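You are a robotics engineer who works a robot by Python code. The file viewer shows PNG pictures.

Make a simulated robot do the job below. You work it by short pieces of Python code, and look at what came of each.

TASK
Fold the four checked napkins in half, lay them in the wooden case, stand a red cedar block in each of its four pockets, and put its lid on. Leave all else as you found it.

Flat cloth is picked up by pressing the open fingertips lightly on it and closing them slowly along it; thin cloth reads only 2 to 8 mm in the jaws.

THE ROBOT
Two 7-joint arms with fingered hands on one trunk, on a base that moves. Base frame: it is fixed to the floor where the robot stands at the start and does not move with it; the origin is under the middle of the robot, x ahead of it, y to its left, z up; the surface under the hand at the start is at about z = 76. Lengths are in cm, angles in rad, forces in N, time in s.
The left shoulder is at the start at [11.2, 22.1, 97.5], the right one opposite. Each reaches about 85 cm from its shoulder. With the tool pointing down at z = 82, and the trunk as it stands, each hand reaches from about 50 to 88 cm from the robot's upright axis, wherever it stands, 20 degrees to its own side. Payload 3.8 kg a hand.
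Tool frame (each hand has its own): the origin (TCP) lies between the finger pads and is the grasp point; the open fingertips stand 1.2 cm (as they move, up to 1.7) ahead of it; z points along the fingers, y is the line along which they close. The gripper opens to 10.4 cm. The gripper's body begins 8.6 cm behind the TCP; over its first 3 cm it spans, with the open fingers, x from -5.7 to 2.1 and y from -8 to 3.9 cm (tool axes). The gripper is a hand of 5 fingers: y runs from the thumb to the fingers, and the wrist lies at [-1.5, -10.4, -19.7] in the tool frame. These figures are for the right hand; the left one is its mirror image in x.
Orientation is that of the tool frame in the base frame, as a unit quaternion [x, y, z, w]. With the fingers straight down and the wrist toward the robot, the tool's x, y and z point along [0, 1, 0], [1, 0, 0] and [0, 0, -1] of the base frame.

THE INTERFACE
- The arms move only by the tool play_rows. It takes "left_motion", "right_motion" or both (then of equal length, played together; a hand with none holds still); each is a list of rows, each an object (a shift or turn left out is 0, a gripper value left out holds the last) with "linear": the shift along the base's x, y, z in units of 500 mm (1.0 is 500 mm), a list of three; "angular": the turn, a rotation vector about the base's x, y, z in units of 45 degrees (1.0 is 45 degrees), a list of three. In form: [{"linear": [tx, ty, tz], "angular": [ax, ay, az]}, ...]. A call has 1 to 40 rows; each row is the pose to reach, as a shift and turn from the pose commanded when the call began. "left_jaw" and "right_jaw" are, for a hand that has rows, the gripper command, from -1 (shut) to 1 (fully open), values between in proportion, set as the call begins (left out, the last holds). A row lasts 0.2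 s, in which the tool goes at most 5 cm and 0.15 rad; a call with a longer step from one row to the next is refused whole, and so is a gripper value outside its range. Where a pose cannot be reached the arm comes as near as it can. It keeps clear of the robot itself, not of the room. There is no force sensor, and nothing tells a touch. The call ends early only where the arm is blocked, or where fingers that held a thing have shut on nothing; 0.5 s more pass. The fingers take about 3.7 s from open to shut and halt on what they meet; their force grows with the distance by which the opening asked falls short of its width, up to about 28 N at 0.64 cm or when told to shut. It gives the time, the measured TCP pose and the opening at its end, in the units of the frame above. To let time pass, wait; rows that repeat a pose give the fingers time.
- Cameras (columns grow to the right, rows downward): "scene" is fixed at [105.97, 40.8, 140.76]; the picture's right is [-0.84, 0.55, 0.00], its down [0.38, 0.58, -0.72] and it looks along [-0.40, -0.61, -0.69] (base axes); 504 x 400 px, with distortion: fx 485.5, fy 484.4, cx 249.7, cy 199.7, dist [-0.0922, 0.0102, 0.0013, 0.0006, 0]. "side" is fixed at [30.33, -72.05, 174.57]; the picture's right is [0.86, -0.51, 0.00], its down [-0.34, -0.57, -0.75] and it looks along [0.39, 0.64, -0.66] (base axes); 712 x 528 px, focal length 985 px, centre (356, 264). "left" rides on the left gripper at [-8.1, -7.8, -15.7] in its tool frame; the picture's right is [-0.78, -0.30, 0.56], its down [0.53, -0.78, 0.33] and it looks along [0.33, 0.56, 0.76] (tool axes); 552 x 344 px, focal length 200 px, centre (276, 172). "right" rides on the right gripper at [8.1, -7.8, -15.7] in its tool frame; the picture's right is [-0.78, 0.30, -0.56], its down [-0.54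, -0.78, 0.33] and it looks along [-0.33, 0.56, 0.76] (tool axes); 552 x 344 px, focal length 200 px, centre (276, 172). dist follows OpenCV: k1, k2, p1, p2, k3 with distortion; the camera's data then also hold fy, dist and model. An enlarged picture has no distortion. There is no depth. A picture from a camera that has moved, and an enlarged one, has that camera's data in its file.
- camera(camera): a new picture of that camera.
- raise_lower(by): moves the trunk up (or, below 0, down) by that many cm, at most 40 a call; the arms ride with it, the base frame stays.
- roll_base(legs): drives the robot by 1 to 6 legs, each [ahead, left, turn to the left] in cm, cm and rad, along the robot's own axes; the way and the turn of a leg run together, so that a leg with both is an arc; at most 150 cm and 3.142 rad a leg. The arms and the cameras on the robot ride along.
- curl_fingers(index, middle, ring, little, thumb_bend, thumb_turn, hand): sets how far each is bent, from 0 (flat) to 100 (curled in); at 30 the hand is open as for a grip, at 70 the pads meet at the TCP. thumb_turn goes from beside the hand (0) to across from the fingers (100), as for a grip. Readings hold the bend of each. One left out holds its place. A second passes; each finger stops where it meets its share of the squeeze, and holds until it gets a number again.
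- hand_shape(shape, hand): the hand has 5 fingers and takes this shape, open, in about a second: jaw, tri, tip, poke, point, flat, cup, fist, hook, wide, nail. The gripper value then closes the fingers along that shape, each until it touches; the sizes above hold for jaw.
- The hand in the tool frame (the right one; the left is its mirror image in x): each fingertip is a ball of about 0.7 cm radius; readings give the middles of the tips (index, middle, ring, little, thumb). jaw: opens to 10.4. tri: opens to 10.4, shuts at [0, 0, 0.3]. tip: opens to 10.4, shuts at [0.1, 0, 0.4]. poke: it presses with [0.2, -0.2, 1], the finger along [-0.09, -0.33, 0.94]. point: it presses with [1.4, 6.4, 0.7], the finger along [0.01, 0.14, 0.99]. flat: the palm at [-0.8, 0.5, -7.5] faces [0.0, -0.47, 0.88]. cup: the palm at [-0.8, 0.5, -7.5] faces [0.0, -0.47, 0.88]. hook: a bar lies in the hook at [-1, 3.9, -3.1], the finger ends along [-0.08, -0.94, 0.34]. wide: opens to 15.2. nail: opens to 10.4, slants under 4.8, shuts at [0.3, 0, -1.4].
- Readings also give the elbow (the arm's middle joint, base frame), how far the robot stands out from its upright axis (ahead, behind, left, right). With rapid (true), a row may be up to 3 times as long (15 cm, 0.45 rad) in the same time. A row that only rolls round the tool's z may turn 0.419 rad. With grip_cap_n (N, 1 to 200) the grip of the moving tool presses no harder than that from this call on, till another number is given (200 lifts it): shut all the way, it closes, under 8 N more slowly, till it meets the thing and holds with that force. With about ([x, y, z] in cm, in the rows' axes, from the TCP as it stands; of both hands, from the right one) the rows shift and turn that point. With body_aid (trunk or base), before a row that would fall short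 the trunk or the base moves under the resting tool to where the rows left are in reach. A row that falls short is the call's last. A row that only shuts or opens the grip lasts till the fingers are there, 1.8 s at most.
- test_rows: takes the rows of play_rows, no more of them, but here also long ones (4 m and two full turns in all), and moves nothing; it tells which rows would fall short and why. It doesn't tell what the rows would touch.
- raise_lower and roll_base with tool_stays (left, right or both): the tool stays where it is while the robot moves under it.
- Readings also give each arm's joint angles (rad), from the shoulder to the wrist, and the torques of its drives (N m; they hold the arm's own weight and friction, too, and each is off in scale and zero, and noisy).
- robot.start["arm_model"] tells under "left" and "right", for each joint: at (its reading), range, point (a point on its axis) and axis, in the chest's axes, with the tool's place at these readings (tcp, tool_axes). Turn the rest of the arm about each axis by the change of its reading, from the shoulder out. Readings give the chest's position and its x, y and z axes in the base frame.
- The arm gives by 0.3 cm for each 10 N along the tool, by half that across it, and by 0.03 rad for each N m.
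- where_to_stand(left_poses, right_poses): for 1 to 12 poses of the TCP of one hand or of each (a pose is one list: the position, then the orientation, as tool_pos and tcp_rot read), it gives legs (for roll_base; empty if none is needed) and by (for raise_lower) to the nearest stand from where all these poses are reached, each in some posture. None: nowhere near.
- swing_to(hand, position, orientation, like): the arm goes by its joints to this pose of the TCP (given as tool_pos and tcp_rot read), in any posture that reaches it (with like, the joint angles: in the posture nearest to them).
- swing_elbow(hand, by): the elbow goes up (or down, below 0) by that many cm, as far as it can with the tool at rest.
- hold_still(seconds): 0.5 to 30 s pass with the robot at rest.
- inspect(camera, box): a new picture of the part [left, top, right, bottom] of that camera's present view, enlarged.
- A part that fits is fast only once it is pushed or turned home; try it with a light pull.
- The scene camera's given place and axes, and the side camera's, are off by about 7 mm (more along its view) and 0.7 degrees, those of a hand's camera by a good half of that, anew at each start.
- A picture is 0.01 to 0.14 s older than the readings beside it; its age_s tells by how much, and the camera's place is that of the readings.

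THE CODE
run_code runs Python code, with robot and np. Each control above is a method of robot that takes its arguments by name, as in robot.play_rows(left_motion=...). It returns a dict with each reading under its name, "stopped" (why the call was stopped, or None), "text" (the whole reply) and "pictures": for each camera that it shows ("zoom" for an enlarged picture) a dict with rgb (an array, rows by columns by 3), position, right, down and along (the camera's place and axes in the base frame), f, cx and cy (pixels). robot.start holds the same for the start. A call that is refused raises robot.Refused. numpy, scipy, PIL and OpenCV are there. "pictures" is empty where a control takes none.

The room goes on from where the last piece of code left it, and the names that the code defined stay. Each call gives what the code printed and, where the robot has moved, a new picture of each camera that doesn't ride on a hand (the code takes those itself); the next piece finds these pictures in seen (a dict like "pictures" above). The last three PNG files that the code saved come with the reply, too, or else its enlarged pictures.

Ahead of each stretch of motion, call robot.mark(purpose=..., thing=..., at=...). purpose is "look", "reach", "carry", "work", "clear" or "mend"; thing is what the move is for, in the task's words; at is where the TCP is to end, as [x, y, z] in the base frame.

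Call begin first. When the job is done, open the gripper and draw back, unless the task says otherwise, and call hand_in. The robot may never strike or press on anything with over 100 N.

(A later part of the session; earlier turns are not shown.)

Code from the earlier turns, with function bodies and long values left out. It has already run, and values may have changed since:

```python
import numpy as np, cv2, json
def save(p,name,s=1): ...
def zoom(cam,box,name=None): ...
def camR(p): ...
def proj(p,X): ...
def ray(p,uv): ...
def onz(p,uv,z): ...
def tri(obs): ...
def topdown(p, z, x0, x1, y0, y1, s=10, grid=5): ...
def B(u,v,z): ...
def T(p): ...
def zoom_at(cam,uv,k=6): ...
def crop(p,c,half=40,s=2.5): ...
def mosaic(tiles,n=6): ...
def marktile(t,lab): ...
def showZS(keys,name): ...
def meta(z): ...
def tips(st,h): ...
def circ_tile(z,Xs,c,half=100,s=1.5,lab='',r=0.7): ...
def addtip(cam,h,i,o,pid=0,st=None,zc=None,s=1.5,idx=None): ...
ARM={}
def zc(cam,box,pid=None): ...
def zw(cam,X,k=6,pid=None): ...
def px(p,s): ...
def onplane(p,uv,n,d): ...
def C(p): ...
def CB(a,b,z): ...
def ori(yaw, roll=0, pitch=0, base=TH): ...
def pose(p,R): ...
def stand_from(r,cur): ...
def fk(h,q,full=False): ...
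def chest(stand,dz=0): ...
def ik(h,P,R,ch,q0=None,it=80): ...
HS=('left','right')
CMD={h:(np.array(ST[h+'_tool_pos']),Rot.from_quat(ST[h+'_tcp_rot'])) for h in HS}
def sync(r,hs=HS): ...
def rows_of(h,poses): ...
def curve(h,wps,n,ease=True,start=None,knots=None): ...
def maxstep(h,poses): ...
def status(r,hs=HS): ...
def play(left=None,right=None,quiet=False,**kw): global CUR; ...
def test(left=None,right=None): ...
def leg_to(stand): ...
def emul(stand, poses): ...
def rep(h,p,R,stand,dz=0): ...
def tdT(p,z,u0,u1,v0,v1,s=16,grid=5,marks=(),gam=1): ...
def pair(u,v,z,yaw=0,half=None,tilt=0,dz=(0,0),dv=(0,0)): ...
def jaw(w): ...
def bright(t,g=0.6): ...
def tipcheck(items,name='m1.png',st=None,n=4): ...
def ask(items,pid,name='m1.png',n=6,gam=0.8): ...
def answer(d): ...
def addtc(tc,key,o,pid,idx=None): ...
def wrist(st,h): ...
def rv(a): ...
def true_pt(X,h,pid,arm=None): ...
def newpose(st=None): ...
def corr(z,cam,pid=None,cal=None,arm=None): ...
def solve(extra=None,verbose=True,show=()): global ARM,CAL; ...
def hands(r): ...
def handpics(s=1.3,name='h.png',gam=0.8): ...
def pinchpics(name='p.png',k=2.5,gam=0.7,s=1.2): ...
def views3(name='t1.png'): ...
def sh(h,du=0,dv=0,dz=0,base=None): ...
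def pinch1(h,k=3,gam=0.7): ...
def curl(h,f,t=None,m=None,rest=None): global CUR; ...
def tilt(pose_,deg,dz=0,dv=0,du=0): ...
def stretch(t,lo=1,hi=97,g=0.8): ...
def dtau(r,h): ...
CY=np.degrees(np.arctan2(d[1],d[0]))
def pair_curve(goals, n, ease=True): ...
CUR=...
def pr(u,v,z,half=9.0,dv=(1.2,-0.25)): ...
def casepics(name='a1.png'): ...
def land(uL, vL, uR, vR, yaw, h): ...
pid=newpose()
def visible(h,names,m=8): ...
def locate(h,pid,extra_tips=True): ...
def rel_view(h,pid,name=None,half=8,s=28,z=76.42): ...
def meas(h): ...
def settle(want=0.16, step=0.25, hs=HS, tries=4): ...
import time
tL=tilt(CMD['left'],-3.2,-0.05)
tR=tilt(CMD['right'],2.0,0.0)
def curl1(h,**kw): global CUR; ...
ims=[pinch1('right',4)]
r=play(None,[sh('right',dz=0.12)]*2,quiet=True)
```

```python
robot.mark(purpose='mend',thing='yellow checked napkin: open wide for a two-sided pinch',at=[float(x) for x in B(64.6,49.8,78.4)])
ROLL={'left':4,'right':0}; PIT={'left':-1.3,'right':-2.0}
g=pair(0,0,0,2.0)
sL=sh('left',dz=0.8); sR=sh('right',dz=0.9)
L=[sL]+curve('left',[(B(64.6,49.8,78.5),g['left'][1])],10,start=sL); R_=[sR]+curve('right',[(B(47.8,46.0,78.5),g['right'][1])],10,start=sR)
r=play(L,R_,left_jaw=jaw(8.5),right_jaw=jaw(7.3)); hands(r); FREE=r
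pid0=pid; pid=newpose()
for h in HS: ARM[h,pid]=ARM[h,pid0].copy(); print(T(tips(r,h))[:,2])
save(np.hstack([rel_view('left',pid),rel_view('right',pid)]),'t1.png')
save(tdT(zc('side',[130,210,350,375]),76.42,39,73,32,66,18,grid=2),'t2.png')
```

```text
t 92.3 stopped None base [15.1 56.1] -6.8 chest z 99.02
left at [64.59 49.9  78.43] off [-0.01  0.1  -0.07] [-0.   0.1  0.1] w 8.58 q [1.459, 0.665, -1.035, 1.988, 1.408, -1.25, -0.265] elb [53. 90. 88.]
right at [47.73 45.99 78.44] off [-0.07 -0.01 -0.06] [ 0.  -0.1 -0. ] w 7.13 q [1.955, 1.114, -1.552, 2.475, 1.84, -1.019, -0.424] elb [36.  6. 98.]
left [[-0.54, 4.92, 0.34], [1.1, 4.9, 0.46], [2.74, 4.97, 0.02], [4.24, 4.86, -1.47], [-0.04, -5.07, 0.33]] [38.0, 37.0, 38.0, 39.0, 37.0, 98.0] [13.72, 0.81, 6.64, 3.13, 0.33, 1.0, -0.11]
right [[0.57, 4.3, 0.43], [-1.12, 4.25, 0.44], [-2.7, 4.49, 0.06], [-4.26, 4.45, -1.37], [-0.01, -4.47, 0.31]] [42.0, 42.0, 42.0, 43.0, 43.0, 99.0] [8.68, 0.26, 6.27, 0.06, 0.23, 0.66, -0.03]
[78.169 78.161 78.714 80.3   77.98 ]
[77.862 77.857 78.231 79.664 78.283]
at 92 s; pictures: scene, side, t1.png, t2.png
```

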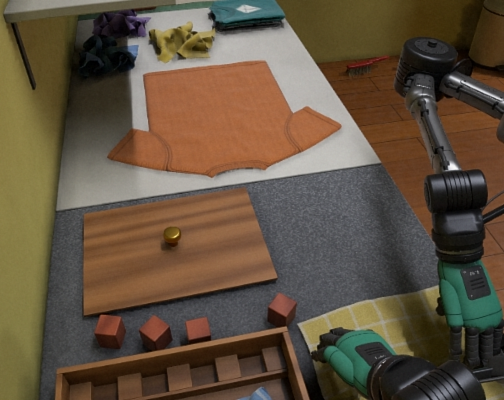

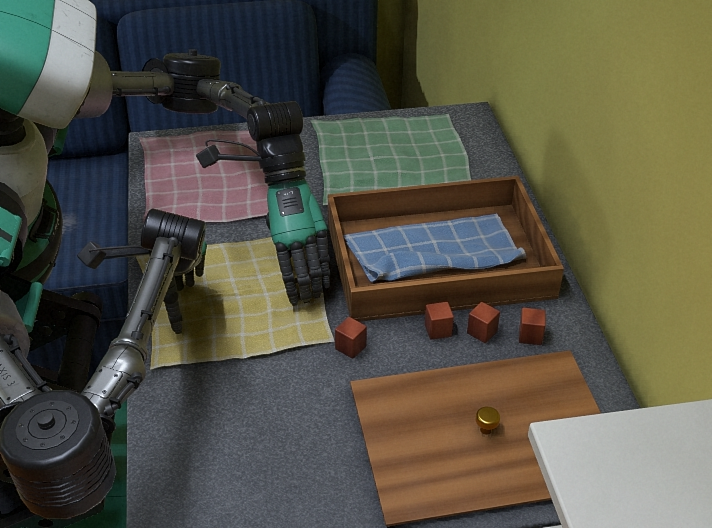

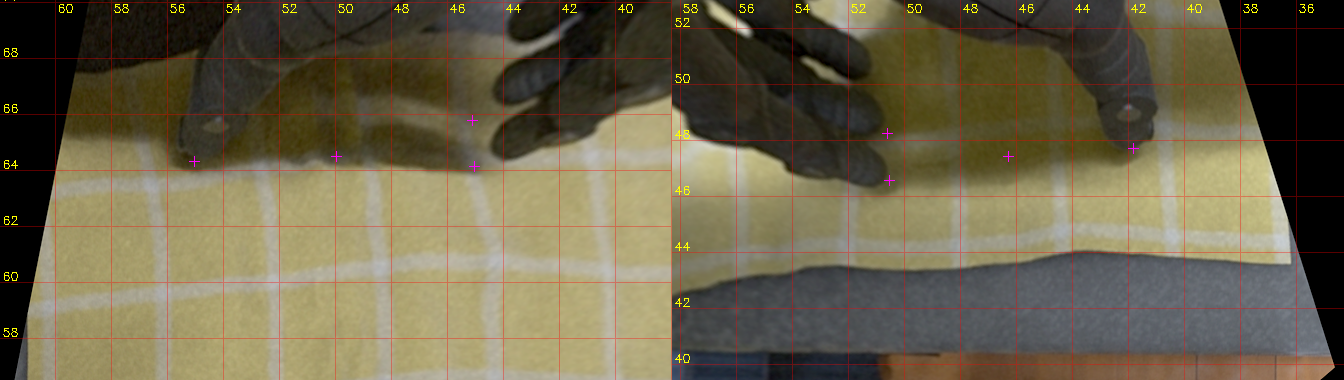

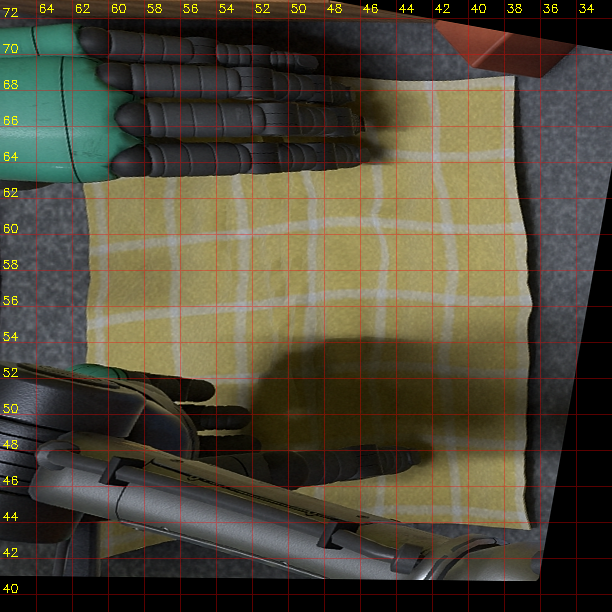

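```python
PIT['left']=-0.6; g=pair(0,0,0,2.0)
robot.mark(purpose='work',thing='yellow checked napkin: pinch its middle line to fold it in half',at=[float(x) for x in B(64.6,49.5,77.3)])
r=play(curve('left',[(B(64.6,49.5,77.22),g['left'][1])],5),None,quiet=True); status(r,['left']); dtau(r,'left'); print(r['left_fingertips'])
ims=[pinch1('left',2.5)]
r=play([CMD['left']]*6,None,left_jaw=jaw(3.0),quiet=True); status(r,['left']); dtau(r,'left'); print(r['left_fingertips']); ims.append(pinch1('left',2.5))
save(np.hstack(ims),'p.png',1.2)
```

```text
t 93.6 stopped None base [15.1 56.1] -6.8 chest z 99.02
left at [64.55 49.62 77.34] off [-0.05  0.12  0.12] [-0.2 -0.1 -0.1] w 8.58 q [1.447, 0.656, -1.052, 1.983, 1.381, -1.241, -0.265] elb [53. 90. 87.]
   dtau [-1.55  0.43 -0.97 -0.48 -0.08 -0.04 -0.07] tips z [77.03 77.03 77.59 79.18 76.93]
[[-0.54, 4.92, 0.34], [1.1, 4.9, 0.46], [2.74, 4.97, 0.02], [4.24, 4.86, -1.47], [-0.04, -5.07, 0.33]]
t 96.5 stopped None base [15.1 56.1] -6.8 chest z 99.02
left at [64.57 49.58 77.36] off [-0.03  0.08  0.14] [-0.4 -0.1  0.2] w 1.33 q [1.447, 0.656, -1.051, 1.981, 1.382, -1.239, -0.267] elb [53. 90. 87.]
   dtau [-1.66  0.66 -1.59 -0.66 -0.23 -0.46 -0.06] tips z [76.98 77.11 77.51 78.9  77.12]
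[[-0.59, 1.07, 0.36], [1.09, 0.99, 0.35], [2.76, 0.73, 0.06], [4.29, 0.87, -1.22], [-0.02, -1.36, 0.22]]
at 97 s; pictures: scene, side, p.png
```

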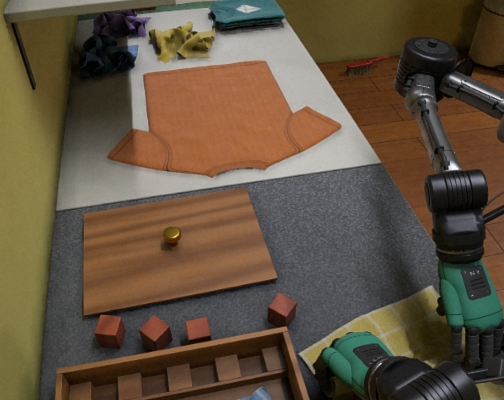

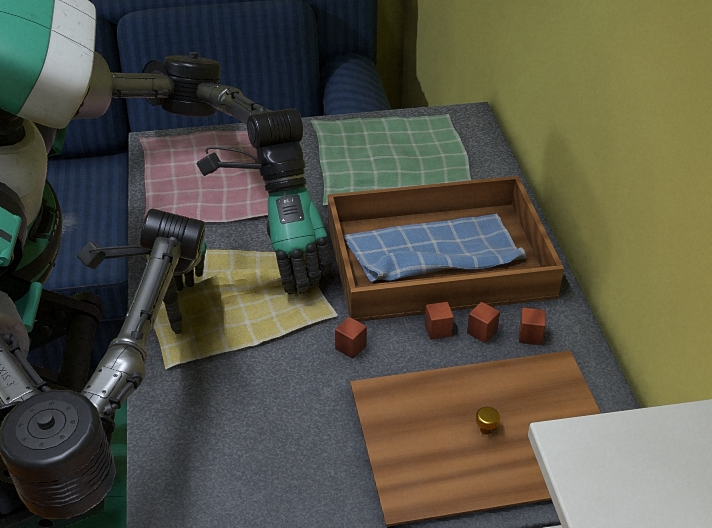

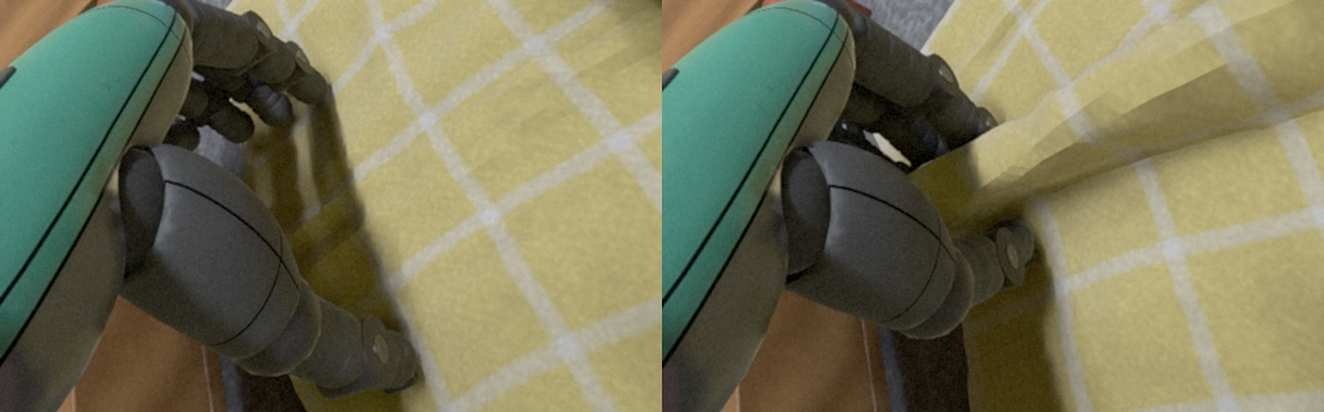

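```python
r=play([sh('left',dz=0.3)]*2,None,quiet=True)
r=curl('left',73,74,m=70,rest=66)
pid0=pid; pid=newpose()
for h in HS: ARM[h,pid]=ARM[h,pid0].copy()
pinchpics(k=2.2); rel_view('right',pid,'t1.png')
save(tdT(zc('side',[130,210,350,375]),76.42,39,73,32,66,18,grid=2),'t2.png')
```

```text
curl left 73 t 98.5 None off [0.02 0.09 0.02] w 0.0 [[-0.67, 0.8, 0.25], [1.21, 0.96, 0.41], [2.76, 1.3, -0.01], [4.32, 1.56, -1.18], [-0.16, -0.51, 0.15]] [70.0, 68.0, 66.0, 66.0, 73.0, 100.0] [13.23, 1.16, 6.5, 3.0, 0.32, 0.85, -0.11]
at 98 s; pictures: scene, side, p.png, t1.png, t2.png
```

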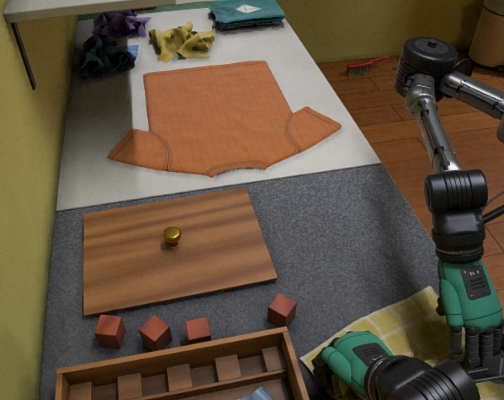

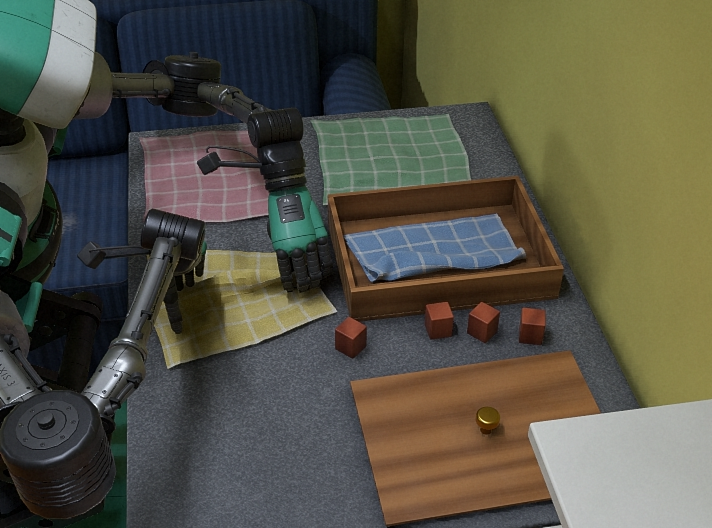

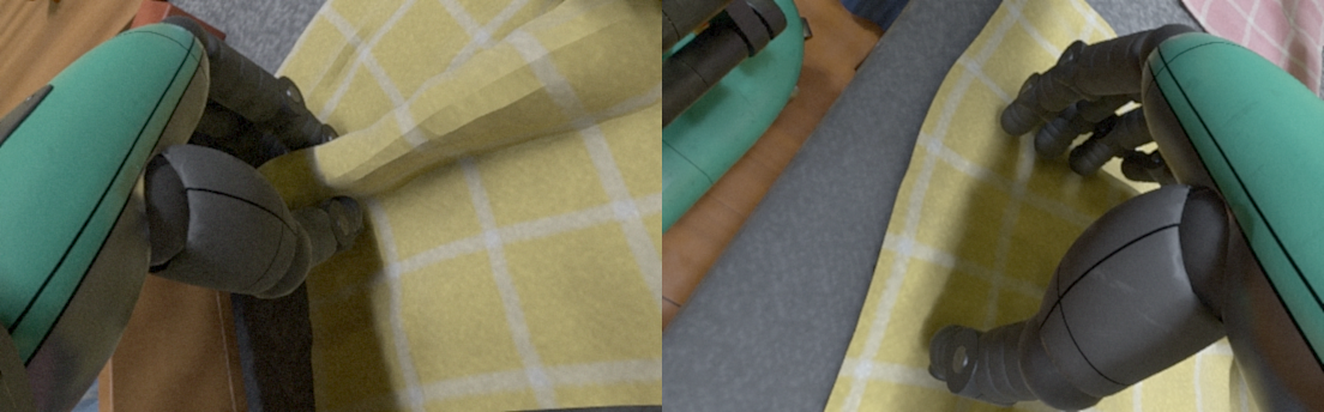

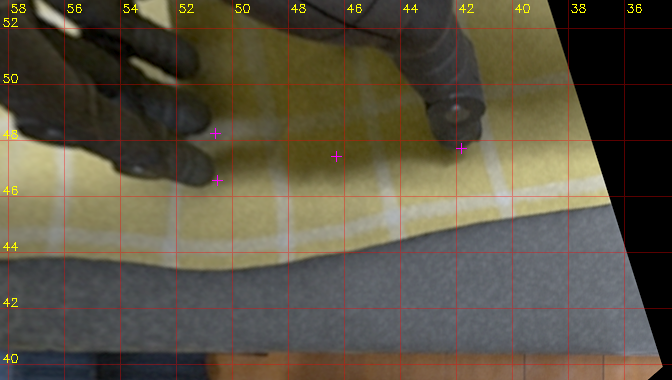

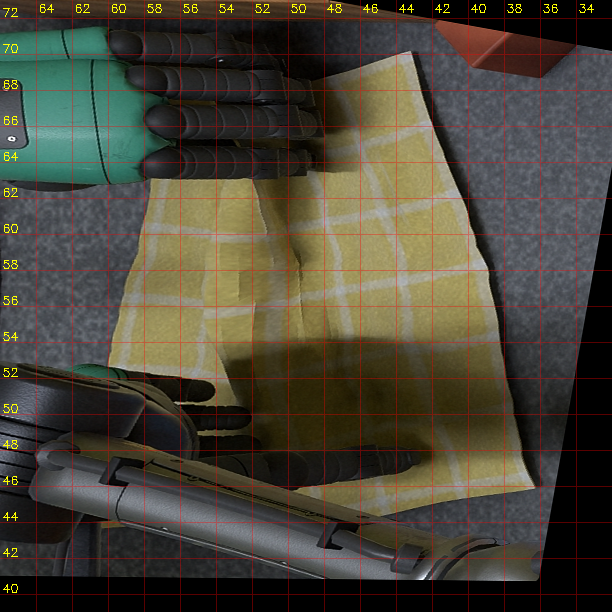

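```python
PIT['right']=0.3; g=pair(0,0,0,3.0)
r=play(None,curve('right',[(B(47.8,48.15,78.0),g['right'][1])],7),right_jaw=jaw(8.5),quiet=True); status(r,['right']); FREE=r; print(r['right_fingertips'],T(tips(r,'right'))[:,2])
r=play(None,curve('right',[(B(47.8,48.15,77.08),g['right'][1])],4),quiet=True); status(r,['right']); dtau(r,'right'); print(r['right_fingertips'])
```

```text
t 100.1 stopped None base [15.1 56.1] -6.8 chest z 99.01
right at [47.7  48.11 77.96] off [-0.1  -0.04 -0.04] [-0.3 -0.  -0.1] w 8.35 q [1.96, 1.049, -1.587, 2.461, 1.815, -0.958, -0.401] elb [38.  7. 98.]
[[0.6, 4.89, 0.33], [-1.14, 4.92, 0.49], [-2.86, 4.97, 0.07], [-4.27, 4.76, -1.43], [0.04, -5.1, 0.36]] [77.63 77.47 77.89 79.39 77.6 ]
t 101.4 stopped None base [15.1 56.1] -6.8 chest z 99.02
right at [47.75 48.15 77.19] off [-0.05  0.    0.11] [-0.2 -0.1 -0.1] w 8.33 q [1.941, 1.051, -1.6, 2.461, 1.789, -0.944, -0.407] elb [38.  7. 98.]
   dtau [-0.72  0.64 -0.59  0.18 -0.04 -0.3  -0.08] tips z [76.87 76.88 77.14 78.64 76.82]
[[0.6, 4.89, 0.33], [-1.12, 4.84, 0.32], [-2.86, 4.97, 0.07], [-4.27, 4.76, -1.43], [0.04, -5.1, 0.36]]
at 101 s; pictures: scene, side
```

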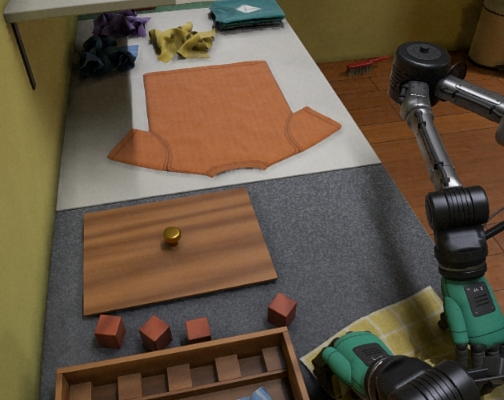

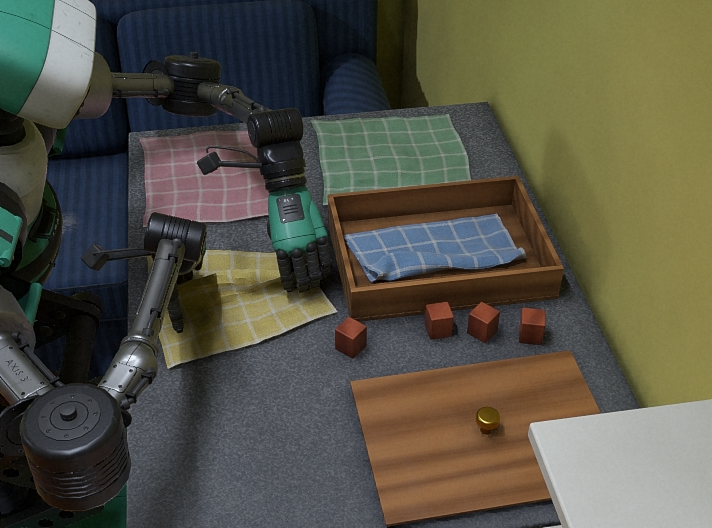

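```python
ims=[pinch1('right',2.5)]
r=play(None,[CMD['right']]*2,right_jaw=jaw(3.0),quiet=True); status(r,['right']); dtau(r,'right'); print(r['right_fingertips']); time.sleep(0.4); ims.append(pinch1('right',2.5))
save(np.hstack(ims),'p.png',1.2)
save(tdT(zc('side',[130,210,350,375]),76.42,39,73,32,66,18,grid=2),'t2.png')
```

```text
t 103.1 stopped None base [15.1 56.1] -6.8 chest z 99.01
right at [47.75 48.12 77.08] off [-0.05 -0.03  0.  ] [-0.2 -0.1 -0.1] w 2.16 q [1.939, 1.051, -1.602, 2.461, 1.787, -0.942, -0.407] elb [38.  7. 98.]
   dtau [ 0.5  -0.14 -0.09  0.17  0.03 -0.23 -0.04] tips z [76.87 76.92 76.95 78.31 77.4 ]
[[0.55, 1.34, 0.21], [-1.11, 1.91, 0.17], [-2.83, 1.67, 0.14], [-4.13, 2.03, -1.22], [0.21, 0.04, -0.32]]
at 104 s; pictures: scene, side, p.png, t2.png
```

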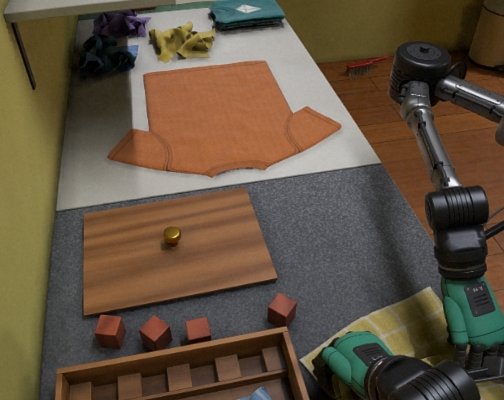

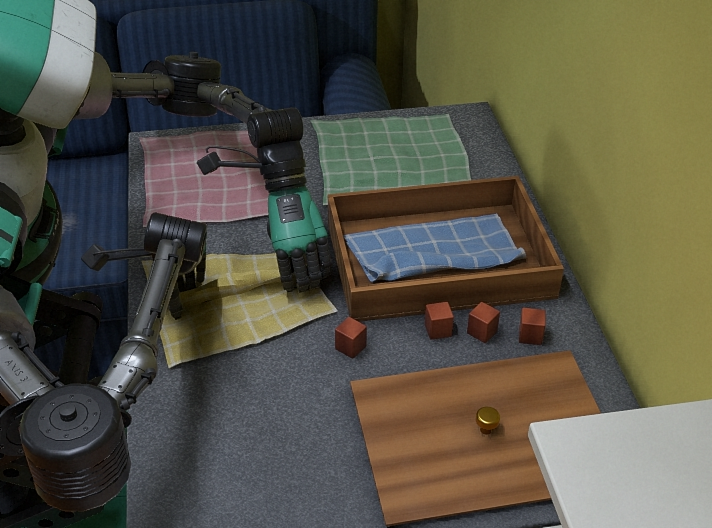

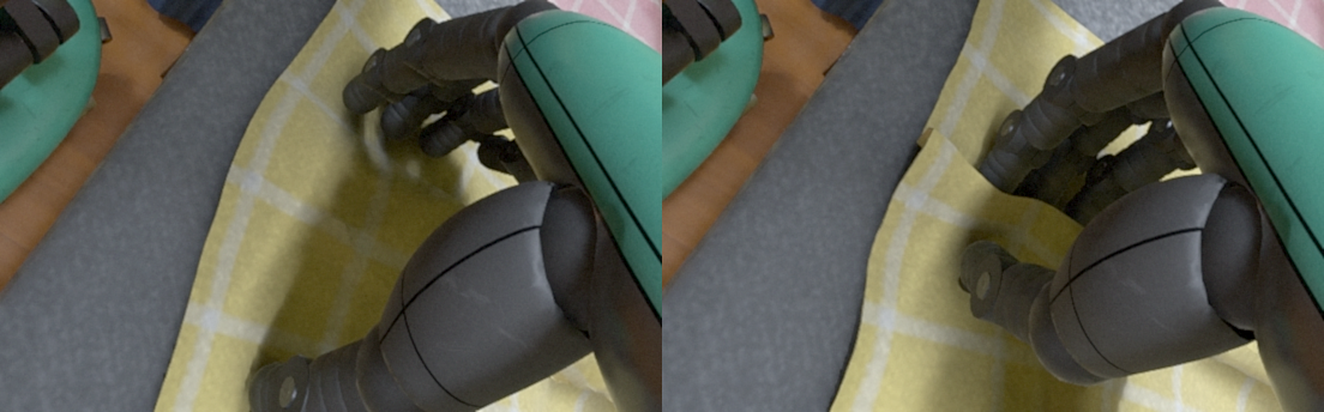

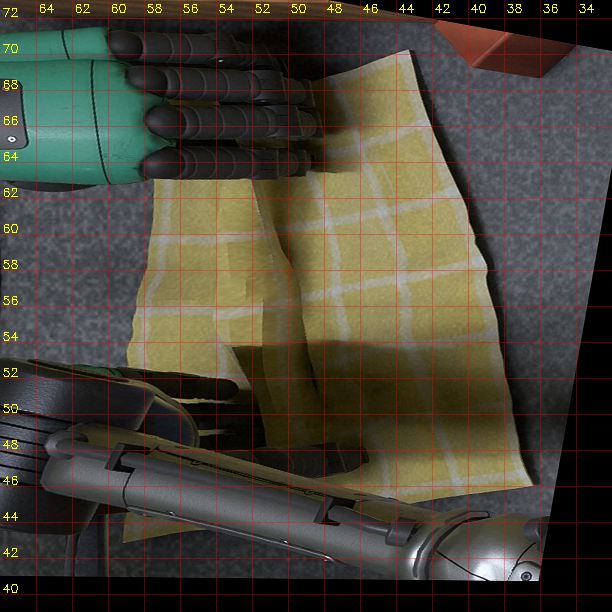

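```python
r=play(None,[tilt(CMD['right'],1.2,0.3),tilt(CMD['right'],2.5,0.55)],quiet=True)
r=curl1('right',index=64,middle=64,ring=64,thumb_bend=43); FREE=r; print(T(tips(r,'right'))[:,2])
zt=T(tips(r,'right'))[4,2]
r=play(None,curve('right',[sh('right',dz=76.72-zt)],3),quiet=True); status(r,['right']); dtau(r,'right')
ims=[pinch1('right',2.5)]
r=curl1('right',thumb_bend=62); dtau(r,'right'); time.sleep(0.5); ims.append(pinch1('right',2.5))
save(np.hstack(ims),'p.png',1.2)
```

```text
t 104.9 stopped stopped in row 2 (right hand): the held thing left the tool; the commanded pose is now the measured one base [15.1 56.1] -6.8 chest z 99.01
left at [64.61 49.6  77.54] off [0.01 0.1  0.02] [-0.3  0.   0.2] w 0.0 q [1.45, 0.654, -1.049, 1.981, 1.386, -1.244, -0.265] elb [53. 90. 87.]
right at [47.75 48.15 77.58] off [-0.05  0.   -0.05] [-0.3 -0.2 -0.1] w 3.15 q [1.923, 1.084, -1.585, 2.466, 1.82, -0.918, -0.45] elb [37.  7. 97.]
clock: 104.9
left_tool_pos: [77.89, 23.83, 77.54]
left_tcp_rot: [0.987, -0.159, 0.033, 0.013]
left_gripper_width: 0.0
left_shape: fingers
left_bend: [70.0, 69.0, 66.0, 66.0, 73.0, 100.0]
left_fingertips: [[-0.67, 0.8, 0.25], [1.11, 0.8, 0.43], [2.76, 1.3, -0.01], [4.32, 1.56, -1.18], [-0.19, -0.62, 0.17]]
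left_joint angles: [1.45, 0.654, -1.049, 1.981, 1.386, -1.244, -0.265]
left_joint torques: [13.23, 1.13, 6.4, 2.98, 0.28, 0.94, -0.12]
left_elbow: [81.0, 65.41, 87.3]
right_tool_pos: [61.59, 28.38, 77.58]
right_tcp_rot: [0.153, 0.988, 0.021, 0.006]
right_gripper_width: 3.15
right_shape: jaw
right_bend: [57.0, 58.0, 58.0, 59.0, 58.0, 100.0]
right_fingertips: [[0.6, 2.45, 0.41], [-1.06, 2.2, 0.39], [-2.82, 2.33, 0.06], [-4.37, 2.39, -1.21], [0.03, -2.34, 0.28]]
right_joint angles: [1.923, 1.084, -1.585, 2.466, 1.82, -0.918, -0.45]
right_joint torques: [8.91, 0.41, 6.52, 0.51, 0.34, 0.76, 
curl right {'index': 64, 'middle': 64, 'ring': 64, 'thumb_bend': 43} t 106.5 None off [0.04 0.12 0.05] w 4.35 [[0.62, 1.49, 0.44], [-1.1, 1.47, 0.42], [-2.77, 1.58, 0.03], [-4.37, 2.39, -1.21], [-0.29, -4.36, 0.27]] [64.0, 64.0, 64.0, 59.0, 46.0, 100.0]
[77.252 77.28  77.684 78.966 77.173]
t 107.3 stopped None base [15.1 56.1] -6.8 chest z 99.01
right at [47.84 48.25 77.2 ] off [0.09 0.1  0.07] [-0.1 -0.  -0. ] w 4.37 q [1.916, 1.079, -1.592, 2.463, 1.808, -0.913, -0.45] elb [37.  7. 97.]
   dtau [-0.14 -0.03 -0.06  0.2  -0.06 -0.09  0.01] tips z [76.82 76.85 77.25 78.53 76.75]
curl right {'thumb_bend': 62} t 108.2 None off [0.09 0.05 0.17] w 2.3 [[0.62, 1.49, 0.44], [-1.1, 1.47, 0.42], [-2.77, 1.58, 0.03], [-4.37, 2.39, -1.21], [-0.07, -2.21, 0.27]] [64.0, 64.0, 64.0, 59.0, 60.0, 100.0]
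   dtau [-1.   -0.2  -0.6   0.66  0.12  0.17 -0.02] tips z [76.92 76.94 77.35 78.63 76.94]
at 108 s; pictures: scene, side, p.png
```

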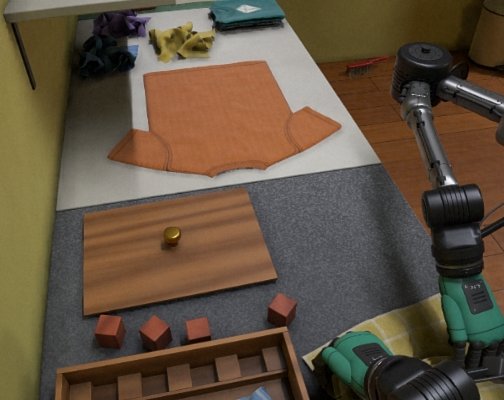

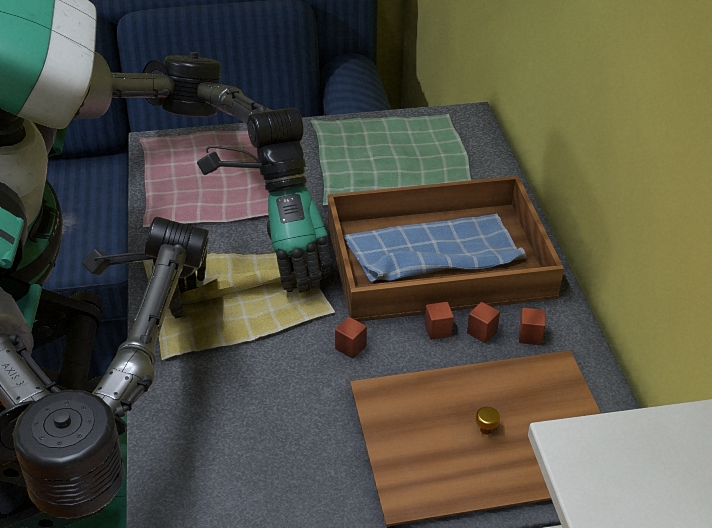

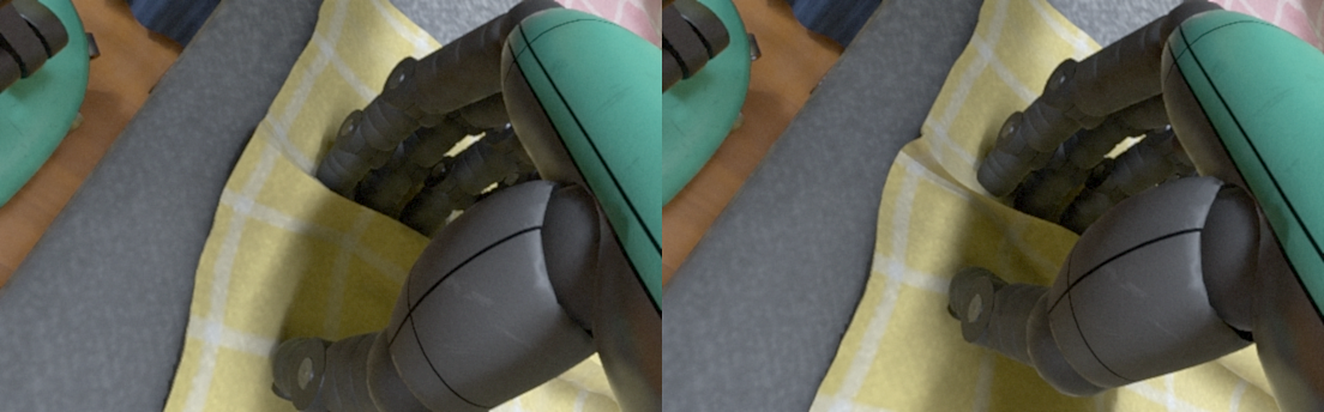

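```python
r=play(None,[tilt(CMD['right'],-1.5,0.05)]*2,quiet=True)
r=curl('right',73,74,m=71,rest=66)
ims=[pinch1('right',3)]
robot.mark(purpose='work',thing='yellow checked napkin: lift it by its middle line so it folds in half',at=[float(x) for x in B(48.5,52,92)])
PIT={'left':0,'right':0}; ROLL={'left':8,'right':0}
g1=pair(56.3,49.3,82,2,half=8.5,dz=(0,-0.2),dv=(0.1,-0.3)); g2=pair(57.6,52,92.5,0,half=8.65,dz=(0,-0.2),dv=(0.1,-0.3))
L,R_=pair_curve([g1,g2],14); t=test(L,R_); print(t[:100])
if t.startswith('every'):
    r=play(L,R_); hands(r)
    handpics(); save(bright(np.asarray(zc('side',[110,100,370,300])['rgb'])),'a1.png',1.3); save(ims[0],'p.png')
```

```text
curl right 73 t 110.2 None off [0.04 0.13 0.15] w 0.0 [[0.66, 0.73, 0.31], [-1.15, 0.78, 0.3], [-2.79, 1.3, 0.01], [-4.27, 1.47, -1.2], [0.2, -0.69, 0.32]] [71.0, 70.0, 66.0, 65.0, 69.0, 100.0] [8.49, 0.36, 5.54, -0.11, -0.07, 0.27, -0.1]
every row is in reach
left fingertips at the last pose, as now bent (base frame): [[79.4, 25.1, 92.0
t 113.6 stopped None base [15.1 56.1] -6.8 chest z 99.05
left at [66.26 52.11 92.53] off [0.01 0.01 0.03] [ 0.2 -0.  -0. ] w 0.0 q [1.726, 0.602, -0.885, 1.876, 1.6, -1.504, -0.281] elb [55. 88. 94.]
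right at [49.01 51.8  92.3 ] off [ 0.06  0.1  -0.  ] [-0.2  0.2  0.1] w 0.0 q [2.203, 0.836, -1.328, 2.269, 2.122, -1.152, -0.201] elb [ 42.  11. 104.]
left [[-0.67, 0.8, 0.25], [1.11, 0.8, 0.43], [2.76, 1.3, -0.01], [4.32, 1.56, -1.18], [-0.19, -0.62, 0.17]] [70.0, 69.0, 66.0, 66.0, 73.0, 100.0] [14.3, 1.37, 6.52, 1.58, 0.29, 0.89, -0.11]
right [[0.66, 0.73, 0.31], [-1.06, 0.74, 0.29], [-2.79, 1.3, 0.01], [-4.27, 1.47, -1.2], [0.25, -0.76, 0.27]] [71.0, 70.0, 66.0, 65.0, 71.0, 100.0] [10.3, -0.61, 6.72, -3.11, 0.24, 0.63, -0.06]
at 114 s; pictures: scene, side, h.png, a1.png, p.png
```

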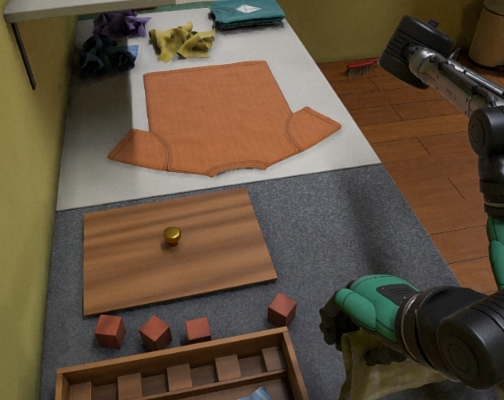

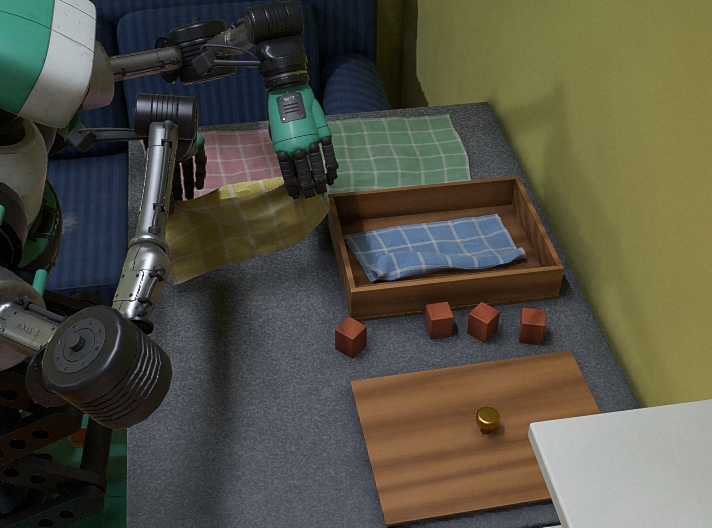

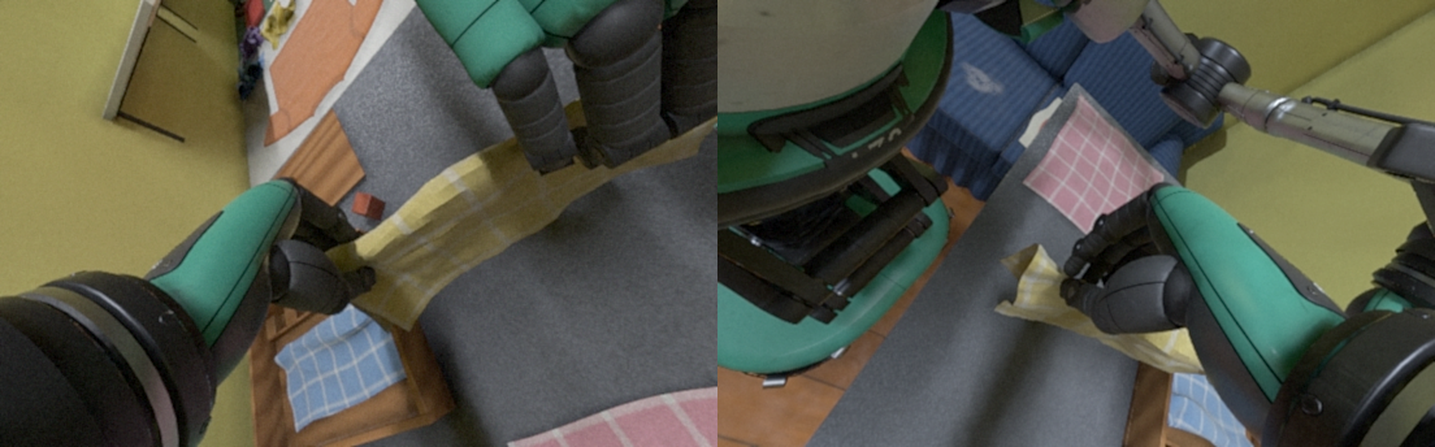

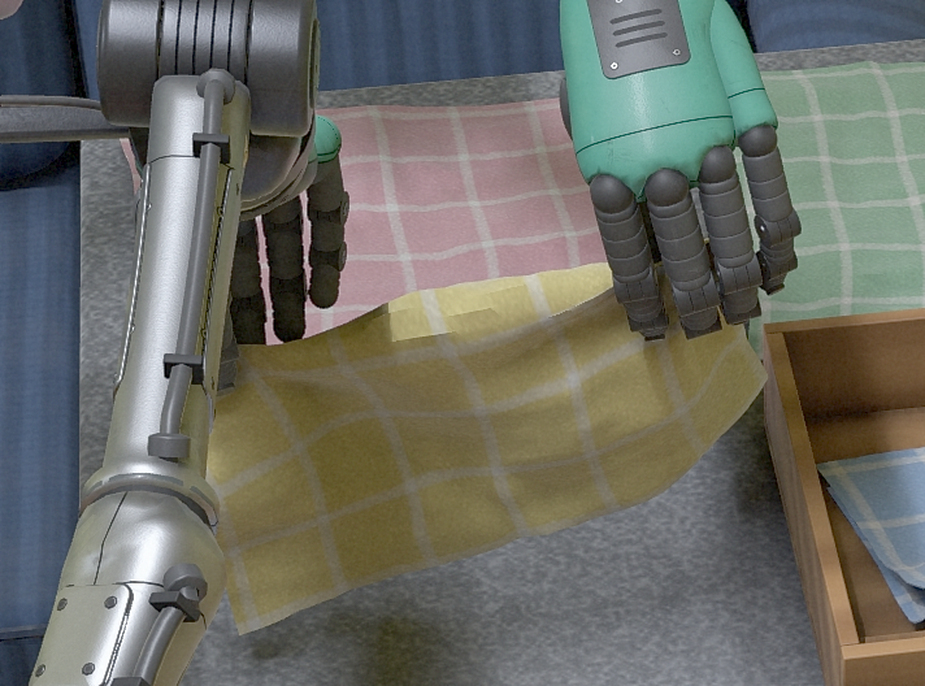

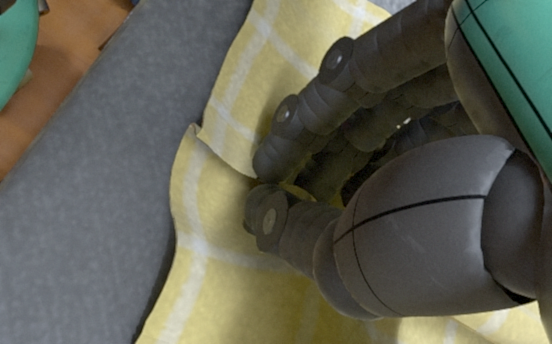

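```python
pid0=pid; pid=newpose()
for h in HS: ARM[h,pid]=ARM[h,pid0].copy()
zr=zc('right',[195,160,330,260],pid); zl=zc('left',[230,130,400,270],pid); zs=zc('scene',[320,310,470,400]); za=zc('side',[110,100,370,300])
save(np.hstack([bright(np.asarray(zr['rgb'])),bright(np.asarray(zl['rgb']))]),'p.png',1.3); save(bright(np.asarray(zs['rgb'])),'a1.png',1.5)
```

```text
at 114 s; pictures: p.png, a1.png
```

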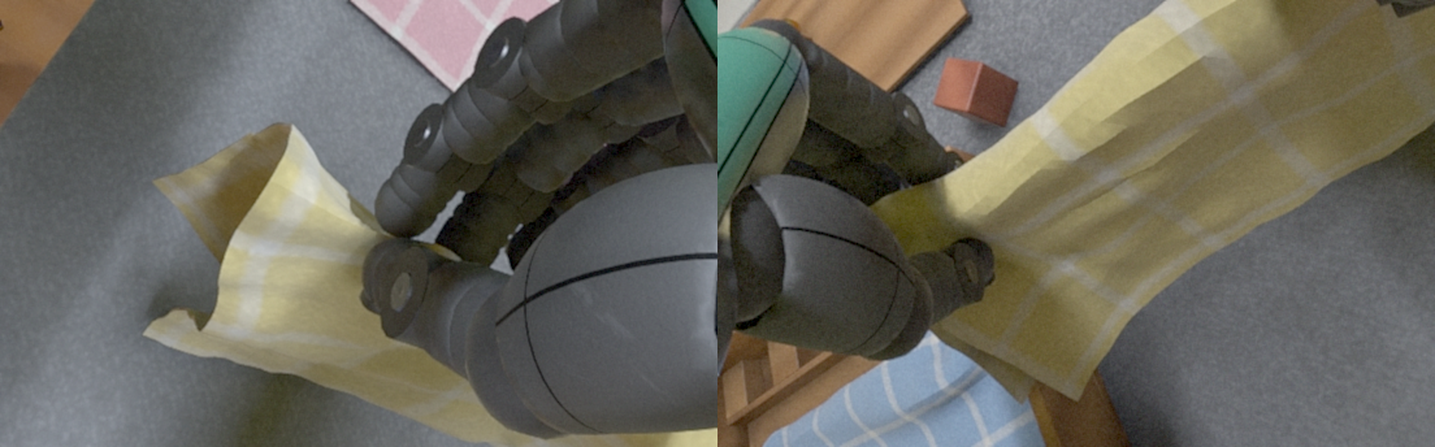

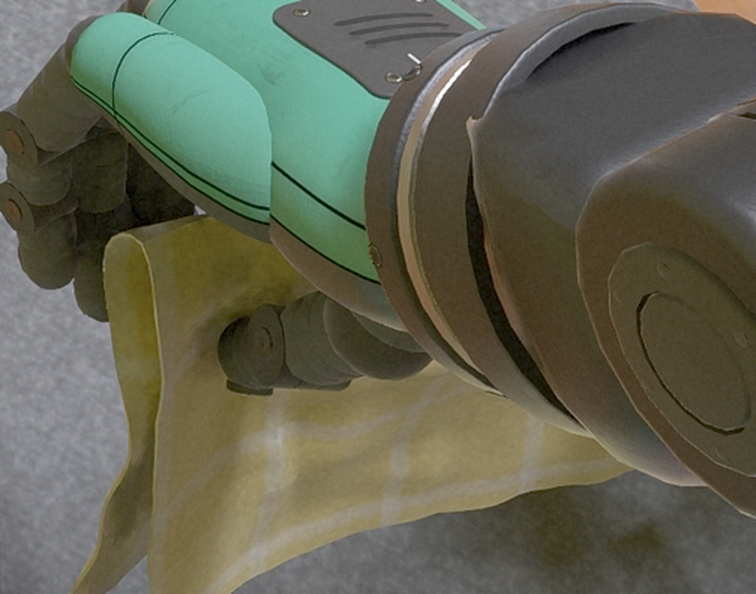

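```python
print('right flap near corner',T(tri([(zr,px((143,333),1.3)),(za,px((240,633),1.3))])[0]),'far corner',T(tri([(zl,px((1020-718,402),1.3)),(za,px((767,378),1.3))])[0]))
ROLL={'left':25,'right':-4}; PIT={'left':0,'right':0}
def two(u,vl,zl,vr,zr,half=8.65,rollL=None):
    global ROLL
    keep=dict(ROLL)
    if rollL is not None: ROLL['left']=rollL
    g=pair(u,0,0,CY,half=half); ROLL=keep
    return {'left':(B(u+half,vl,zl),g['left'][1]),'right':(B(u-half,vr-0.2,zr-0.35),g['right'][1])}
robot.mark(purpose='carry',thing='folded yellow napkin to the wooden case',at=[float(x) for x in two(87.2,51.2,80,48.6,80.2)['right'][0]])
G=[two(66,62,92.3,62,95,rollL=12),two(78,67.3,90.5,67.3,93.3,rollL=20),two(87.2,66.5,88,66.5,90.7),two(87.2,62.5,87.2,62,89.5),two(87.2,59,85.5,57.5,87)]
L,R_=pair_curve(G,28); print(maxstep('left',L),maxstep('right',R_)); t=test(L,R_); print(t[:200])
if t.startswith('every'):
    r=play(L,R_); handpics(); casepics()
```

```text
right flap near corner [47.648 50.909 78.228] far corner [70.959 55.417 85.225]
(np.float64(2.56), 0.023) (np.float64(2.56), 0.01)
every row is in reach
left fingertips at the last pose, as now bent (base frame): [[109.7, 21.2, 84.9], [111.2, 20.6, 85.5], [112.2, 19.6, 86.6], [113.0, 19.1, 88.3], [110.6, 22.3, 85.2]]
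right finger
t 120.2 stopped None base [15.1 56.1] -6.8 chest z 99.03
left at [95.86 59.02 85.43] off [ 0.01  0.02 -0.07] [ 0.2 -0.  -0.2] w 0.0 q [1.834, 0.244, -0.853, 0.607, 1.424, -1.274, -1.393] elb [58. 78. 97.]
right at [78.59 57.35 86.62] off [ 0.04  0.05 -0.03] [-0.  -0.1 -0.2] w 0.0 q [2.032, 0.162, -1.436, 1.002, 2.005, -1.258, -0.878] elb [ 52.  28. 101.]
at 120 s; pictures: scene, side, h.png, a1.png
```

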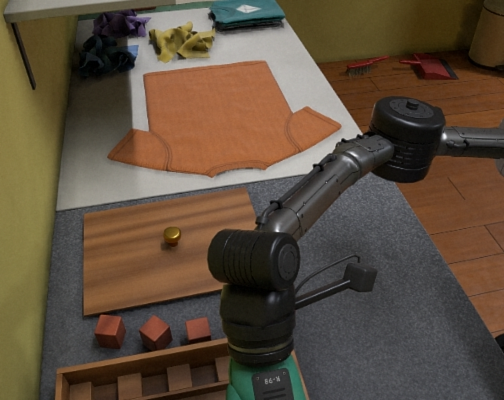

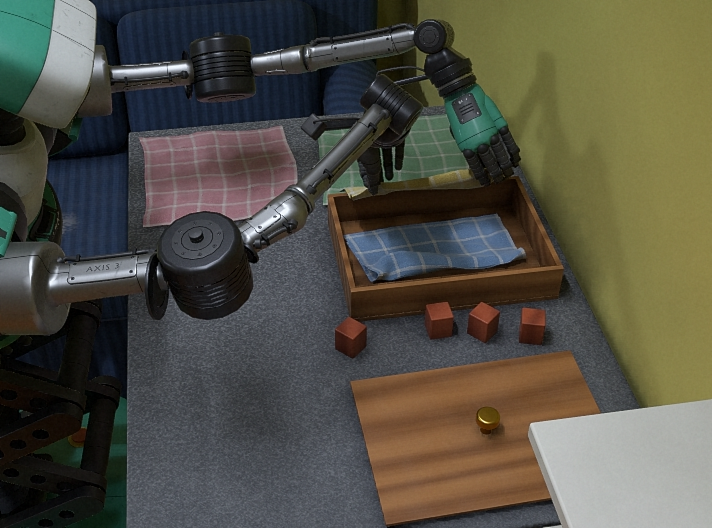

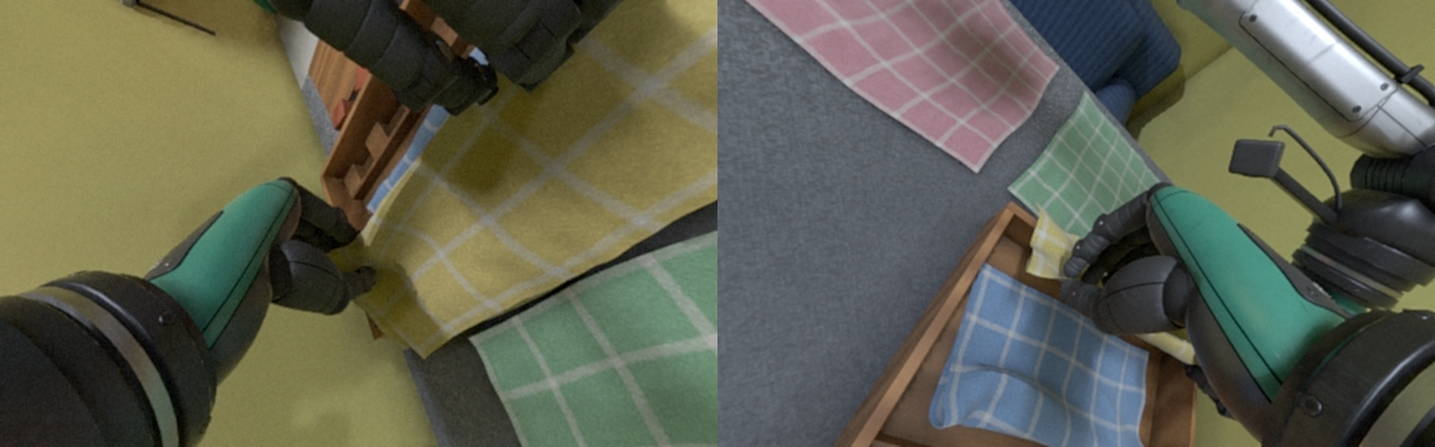

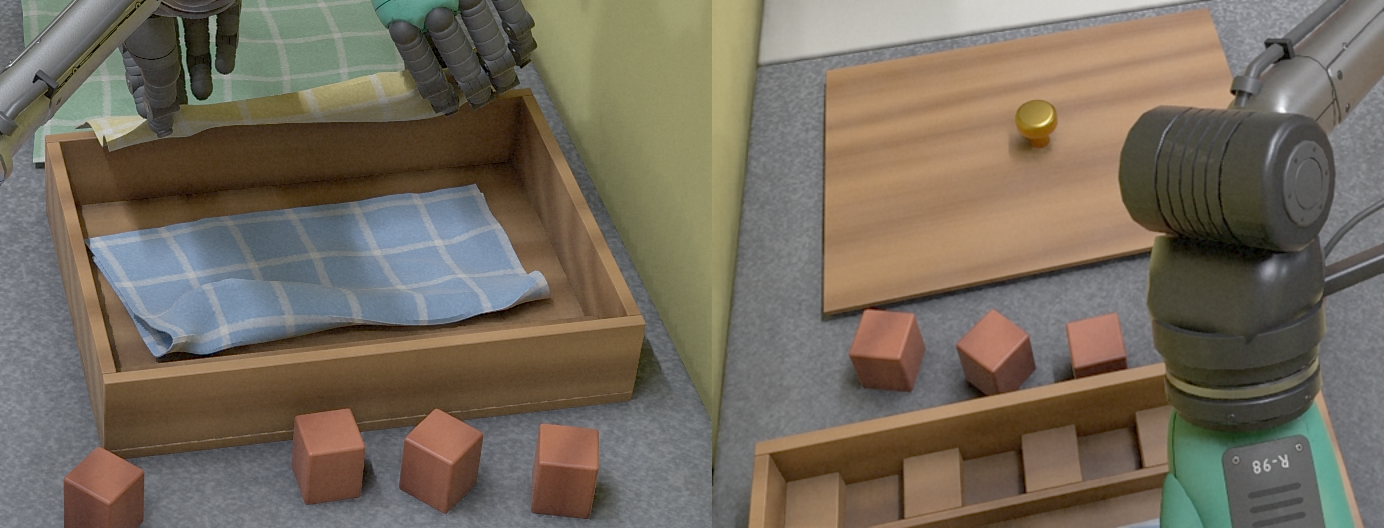

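```python
G=[two(87.2,55.5,83.8,53.5,84.5),two(87.2,52.5,82.2,49.8,82.4),two(87.2,51.0,80.3,48.0,80.5)]
L,R_=pair_curve(G,14); t=test(L,R_); print(t[:100])
if t.startswith('every'):
    r=play(L,R_); handpics(); casepics()
```

```text
every row is in reach
left fingertips at the last pose, as now bent (base frame): [[106.9, 13.7, 79.
t 123.4 stopped None base [15.1 56.1] -6.8 chest z 99.07
left at [95.84 51.   80.19] off [-0.01  0.   -0.11] [ 0.1  0.1 -0.1] w 0.0 q [1.838, 0.005, -0.86, 0.34, 1.382, -1.126, -1.456] elb [58. 71. 97.]
right at [78.65 47.84 80.15] off [0.1  0.04 0.  ] [-0.1  0.  -0.1] w 0.0 q [1.923, 0.412, -1.473, 1.161, 2.018, -1.222, -1.019] elb [50. 21. 98.]
at 123 s; pictures: scene, side, h.png, a1.png
```

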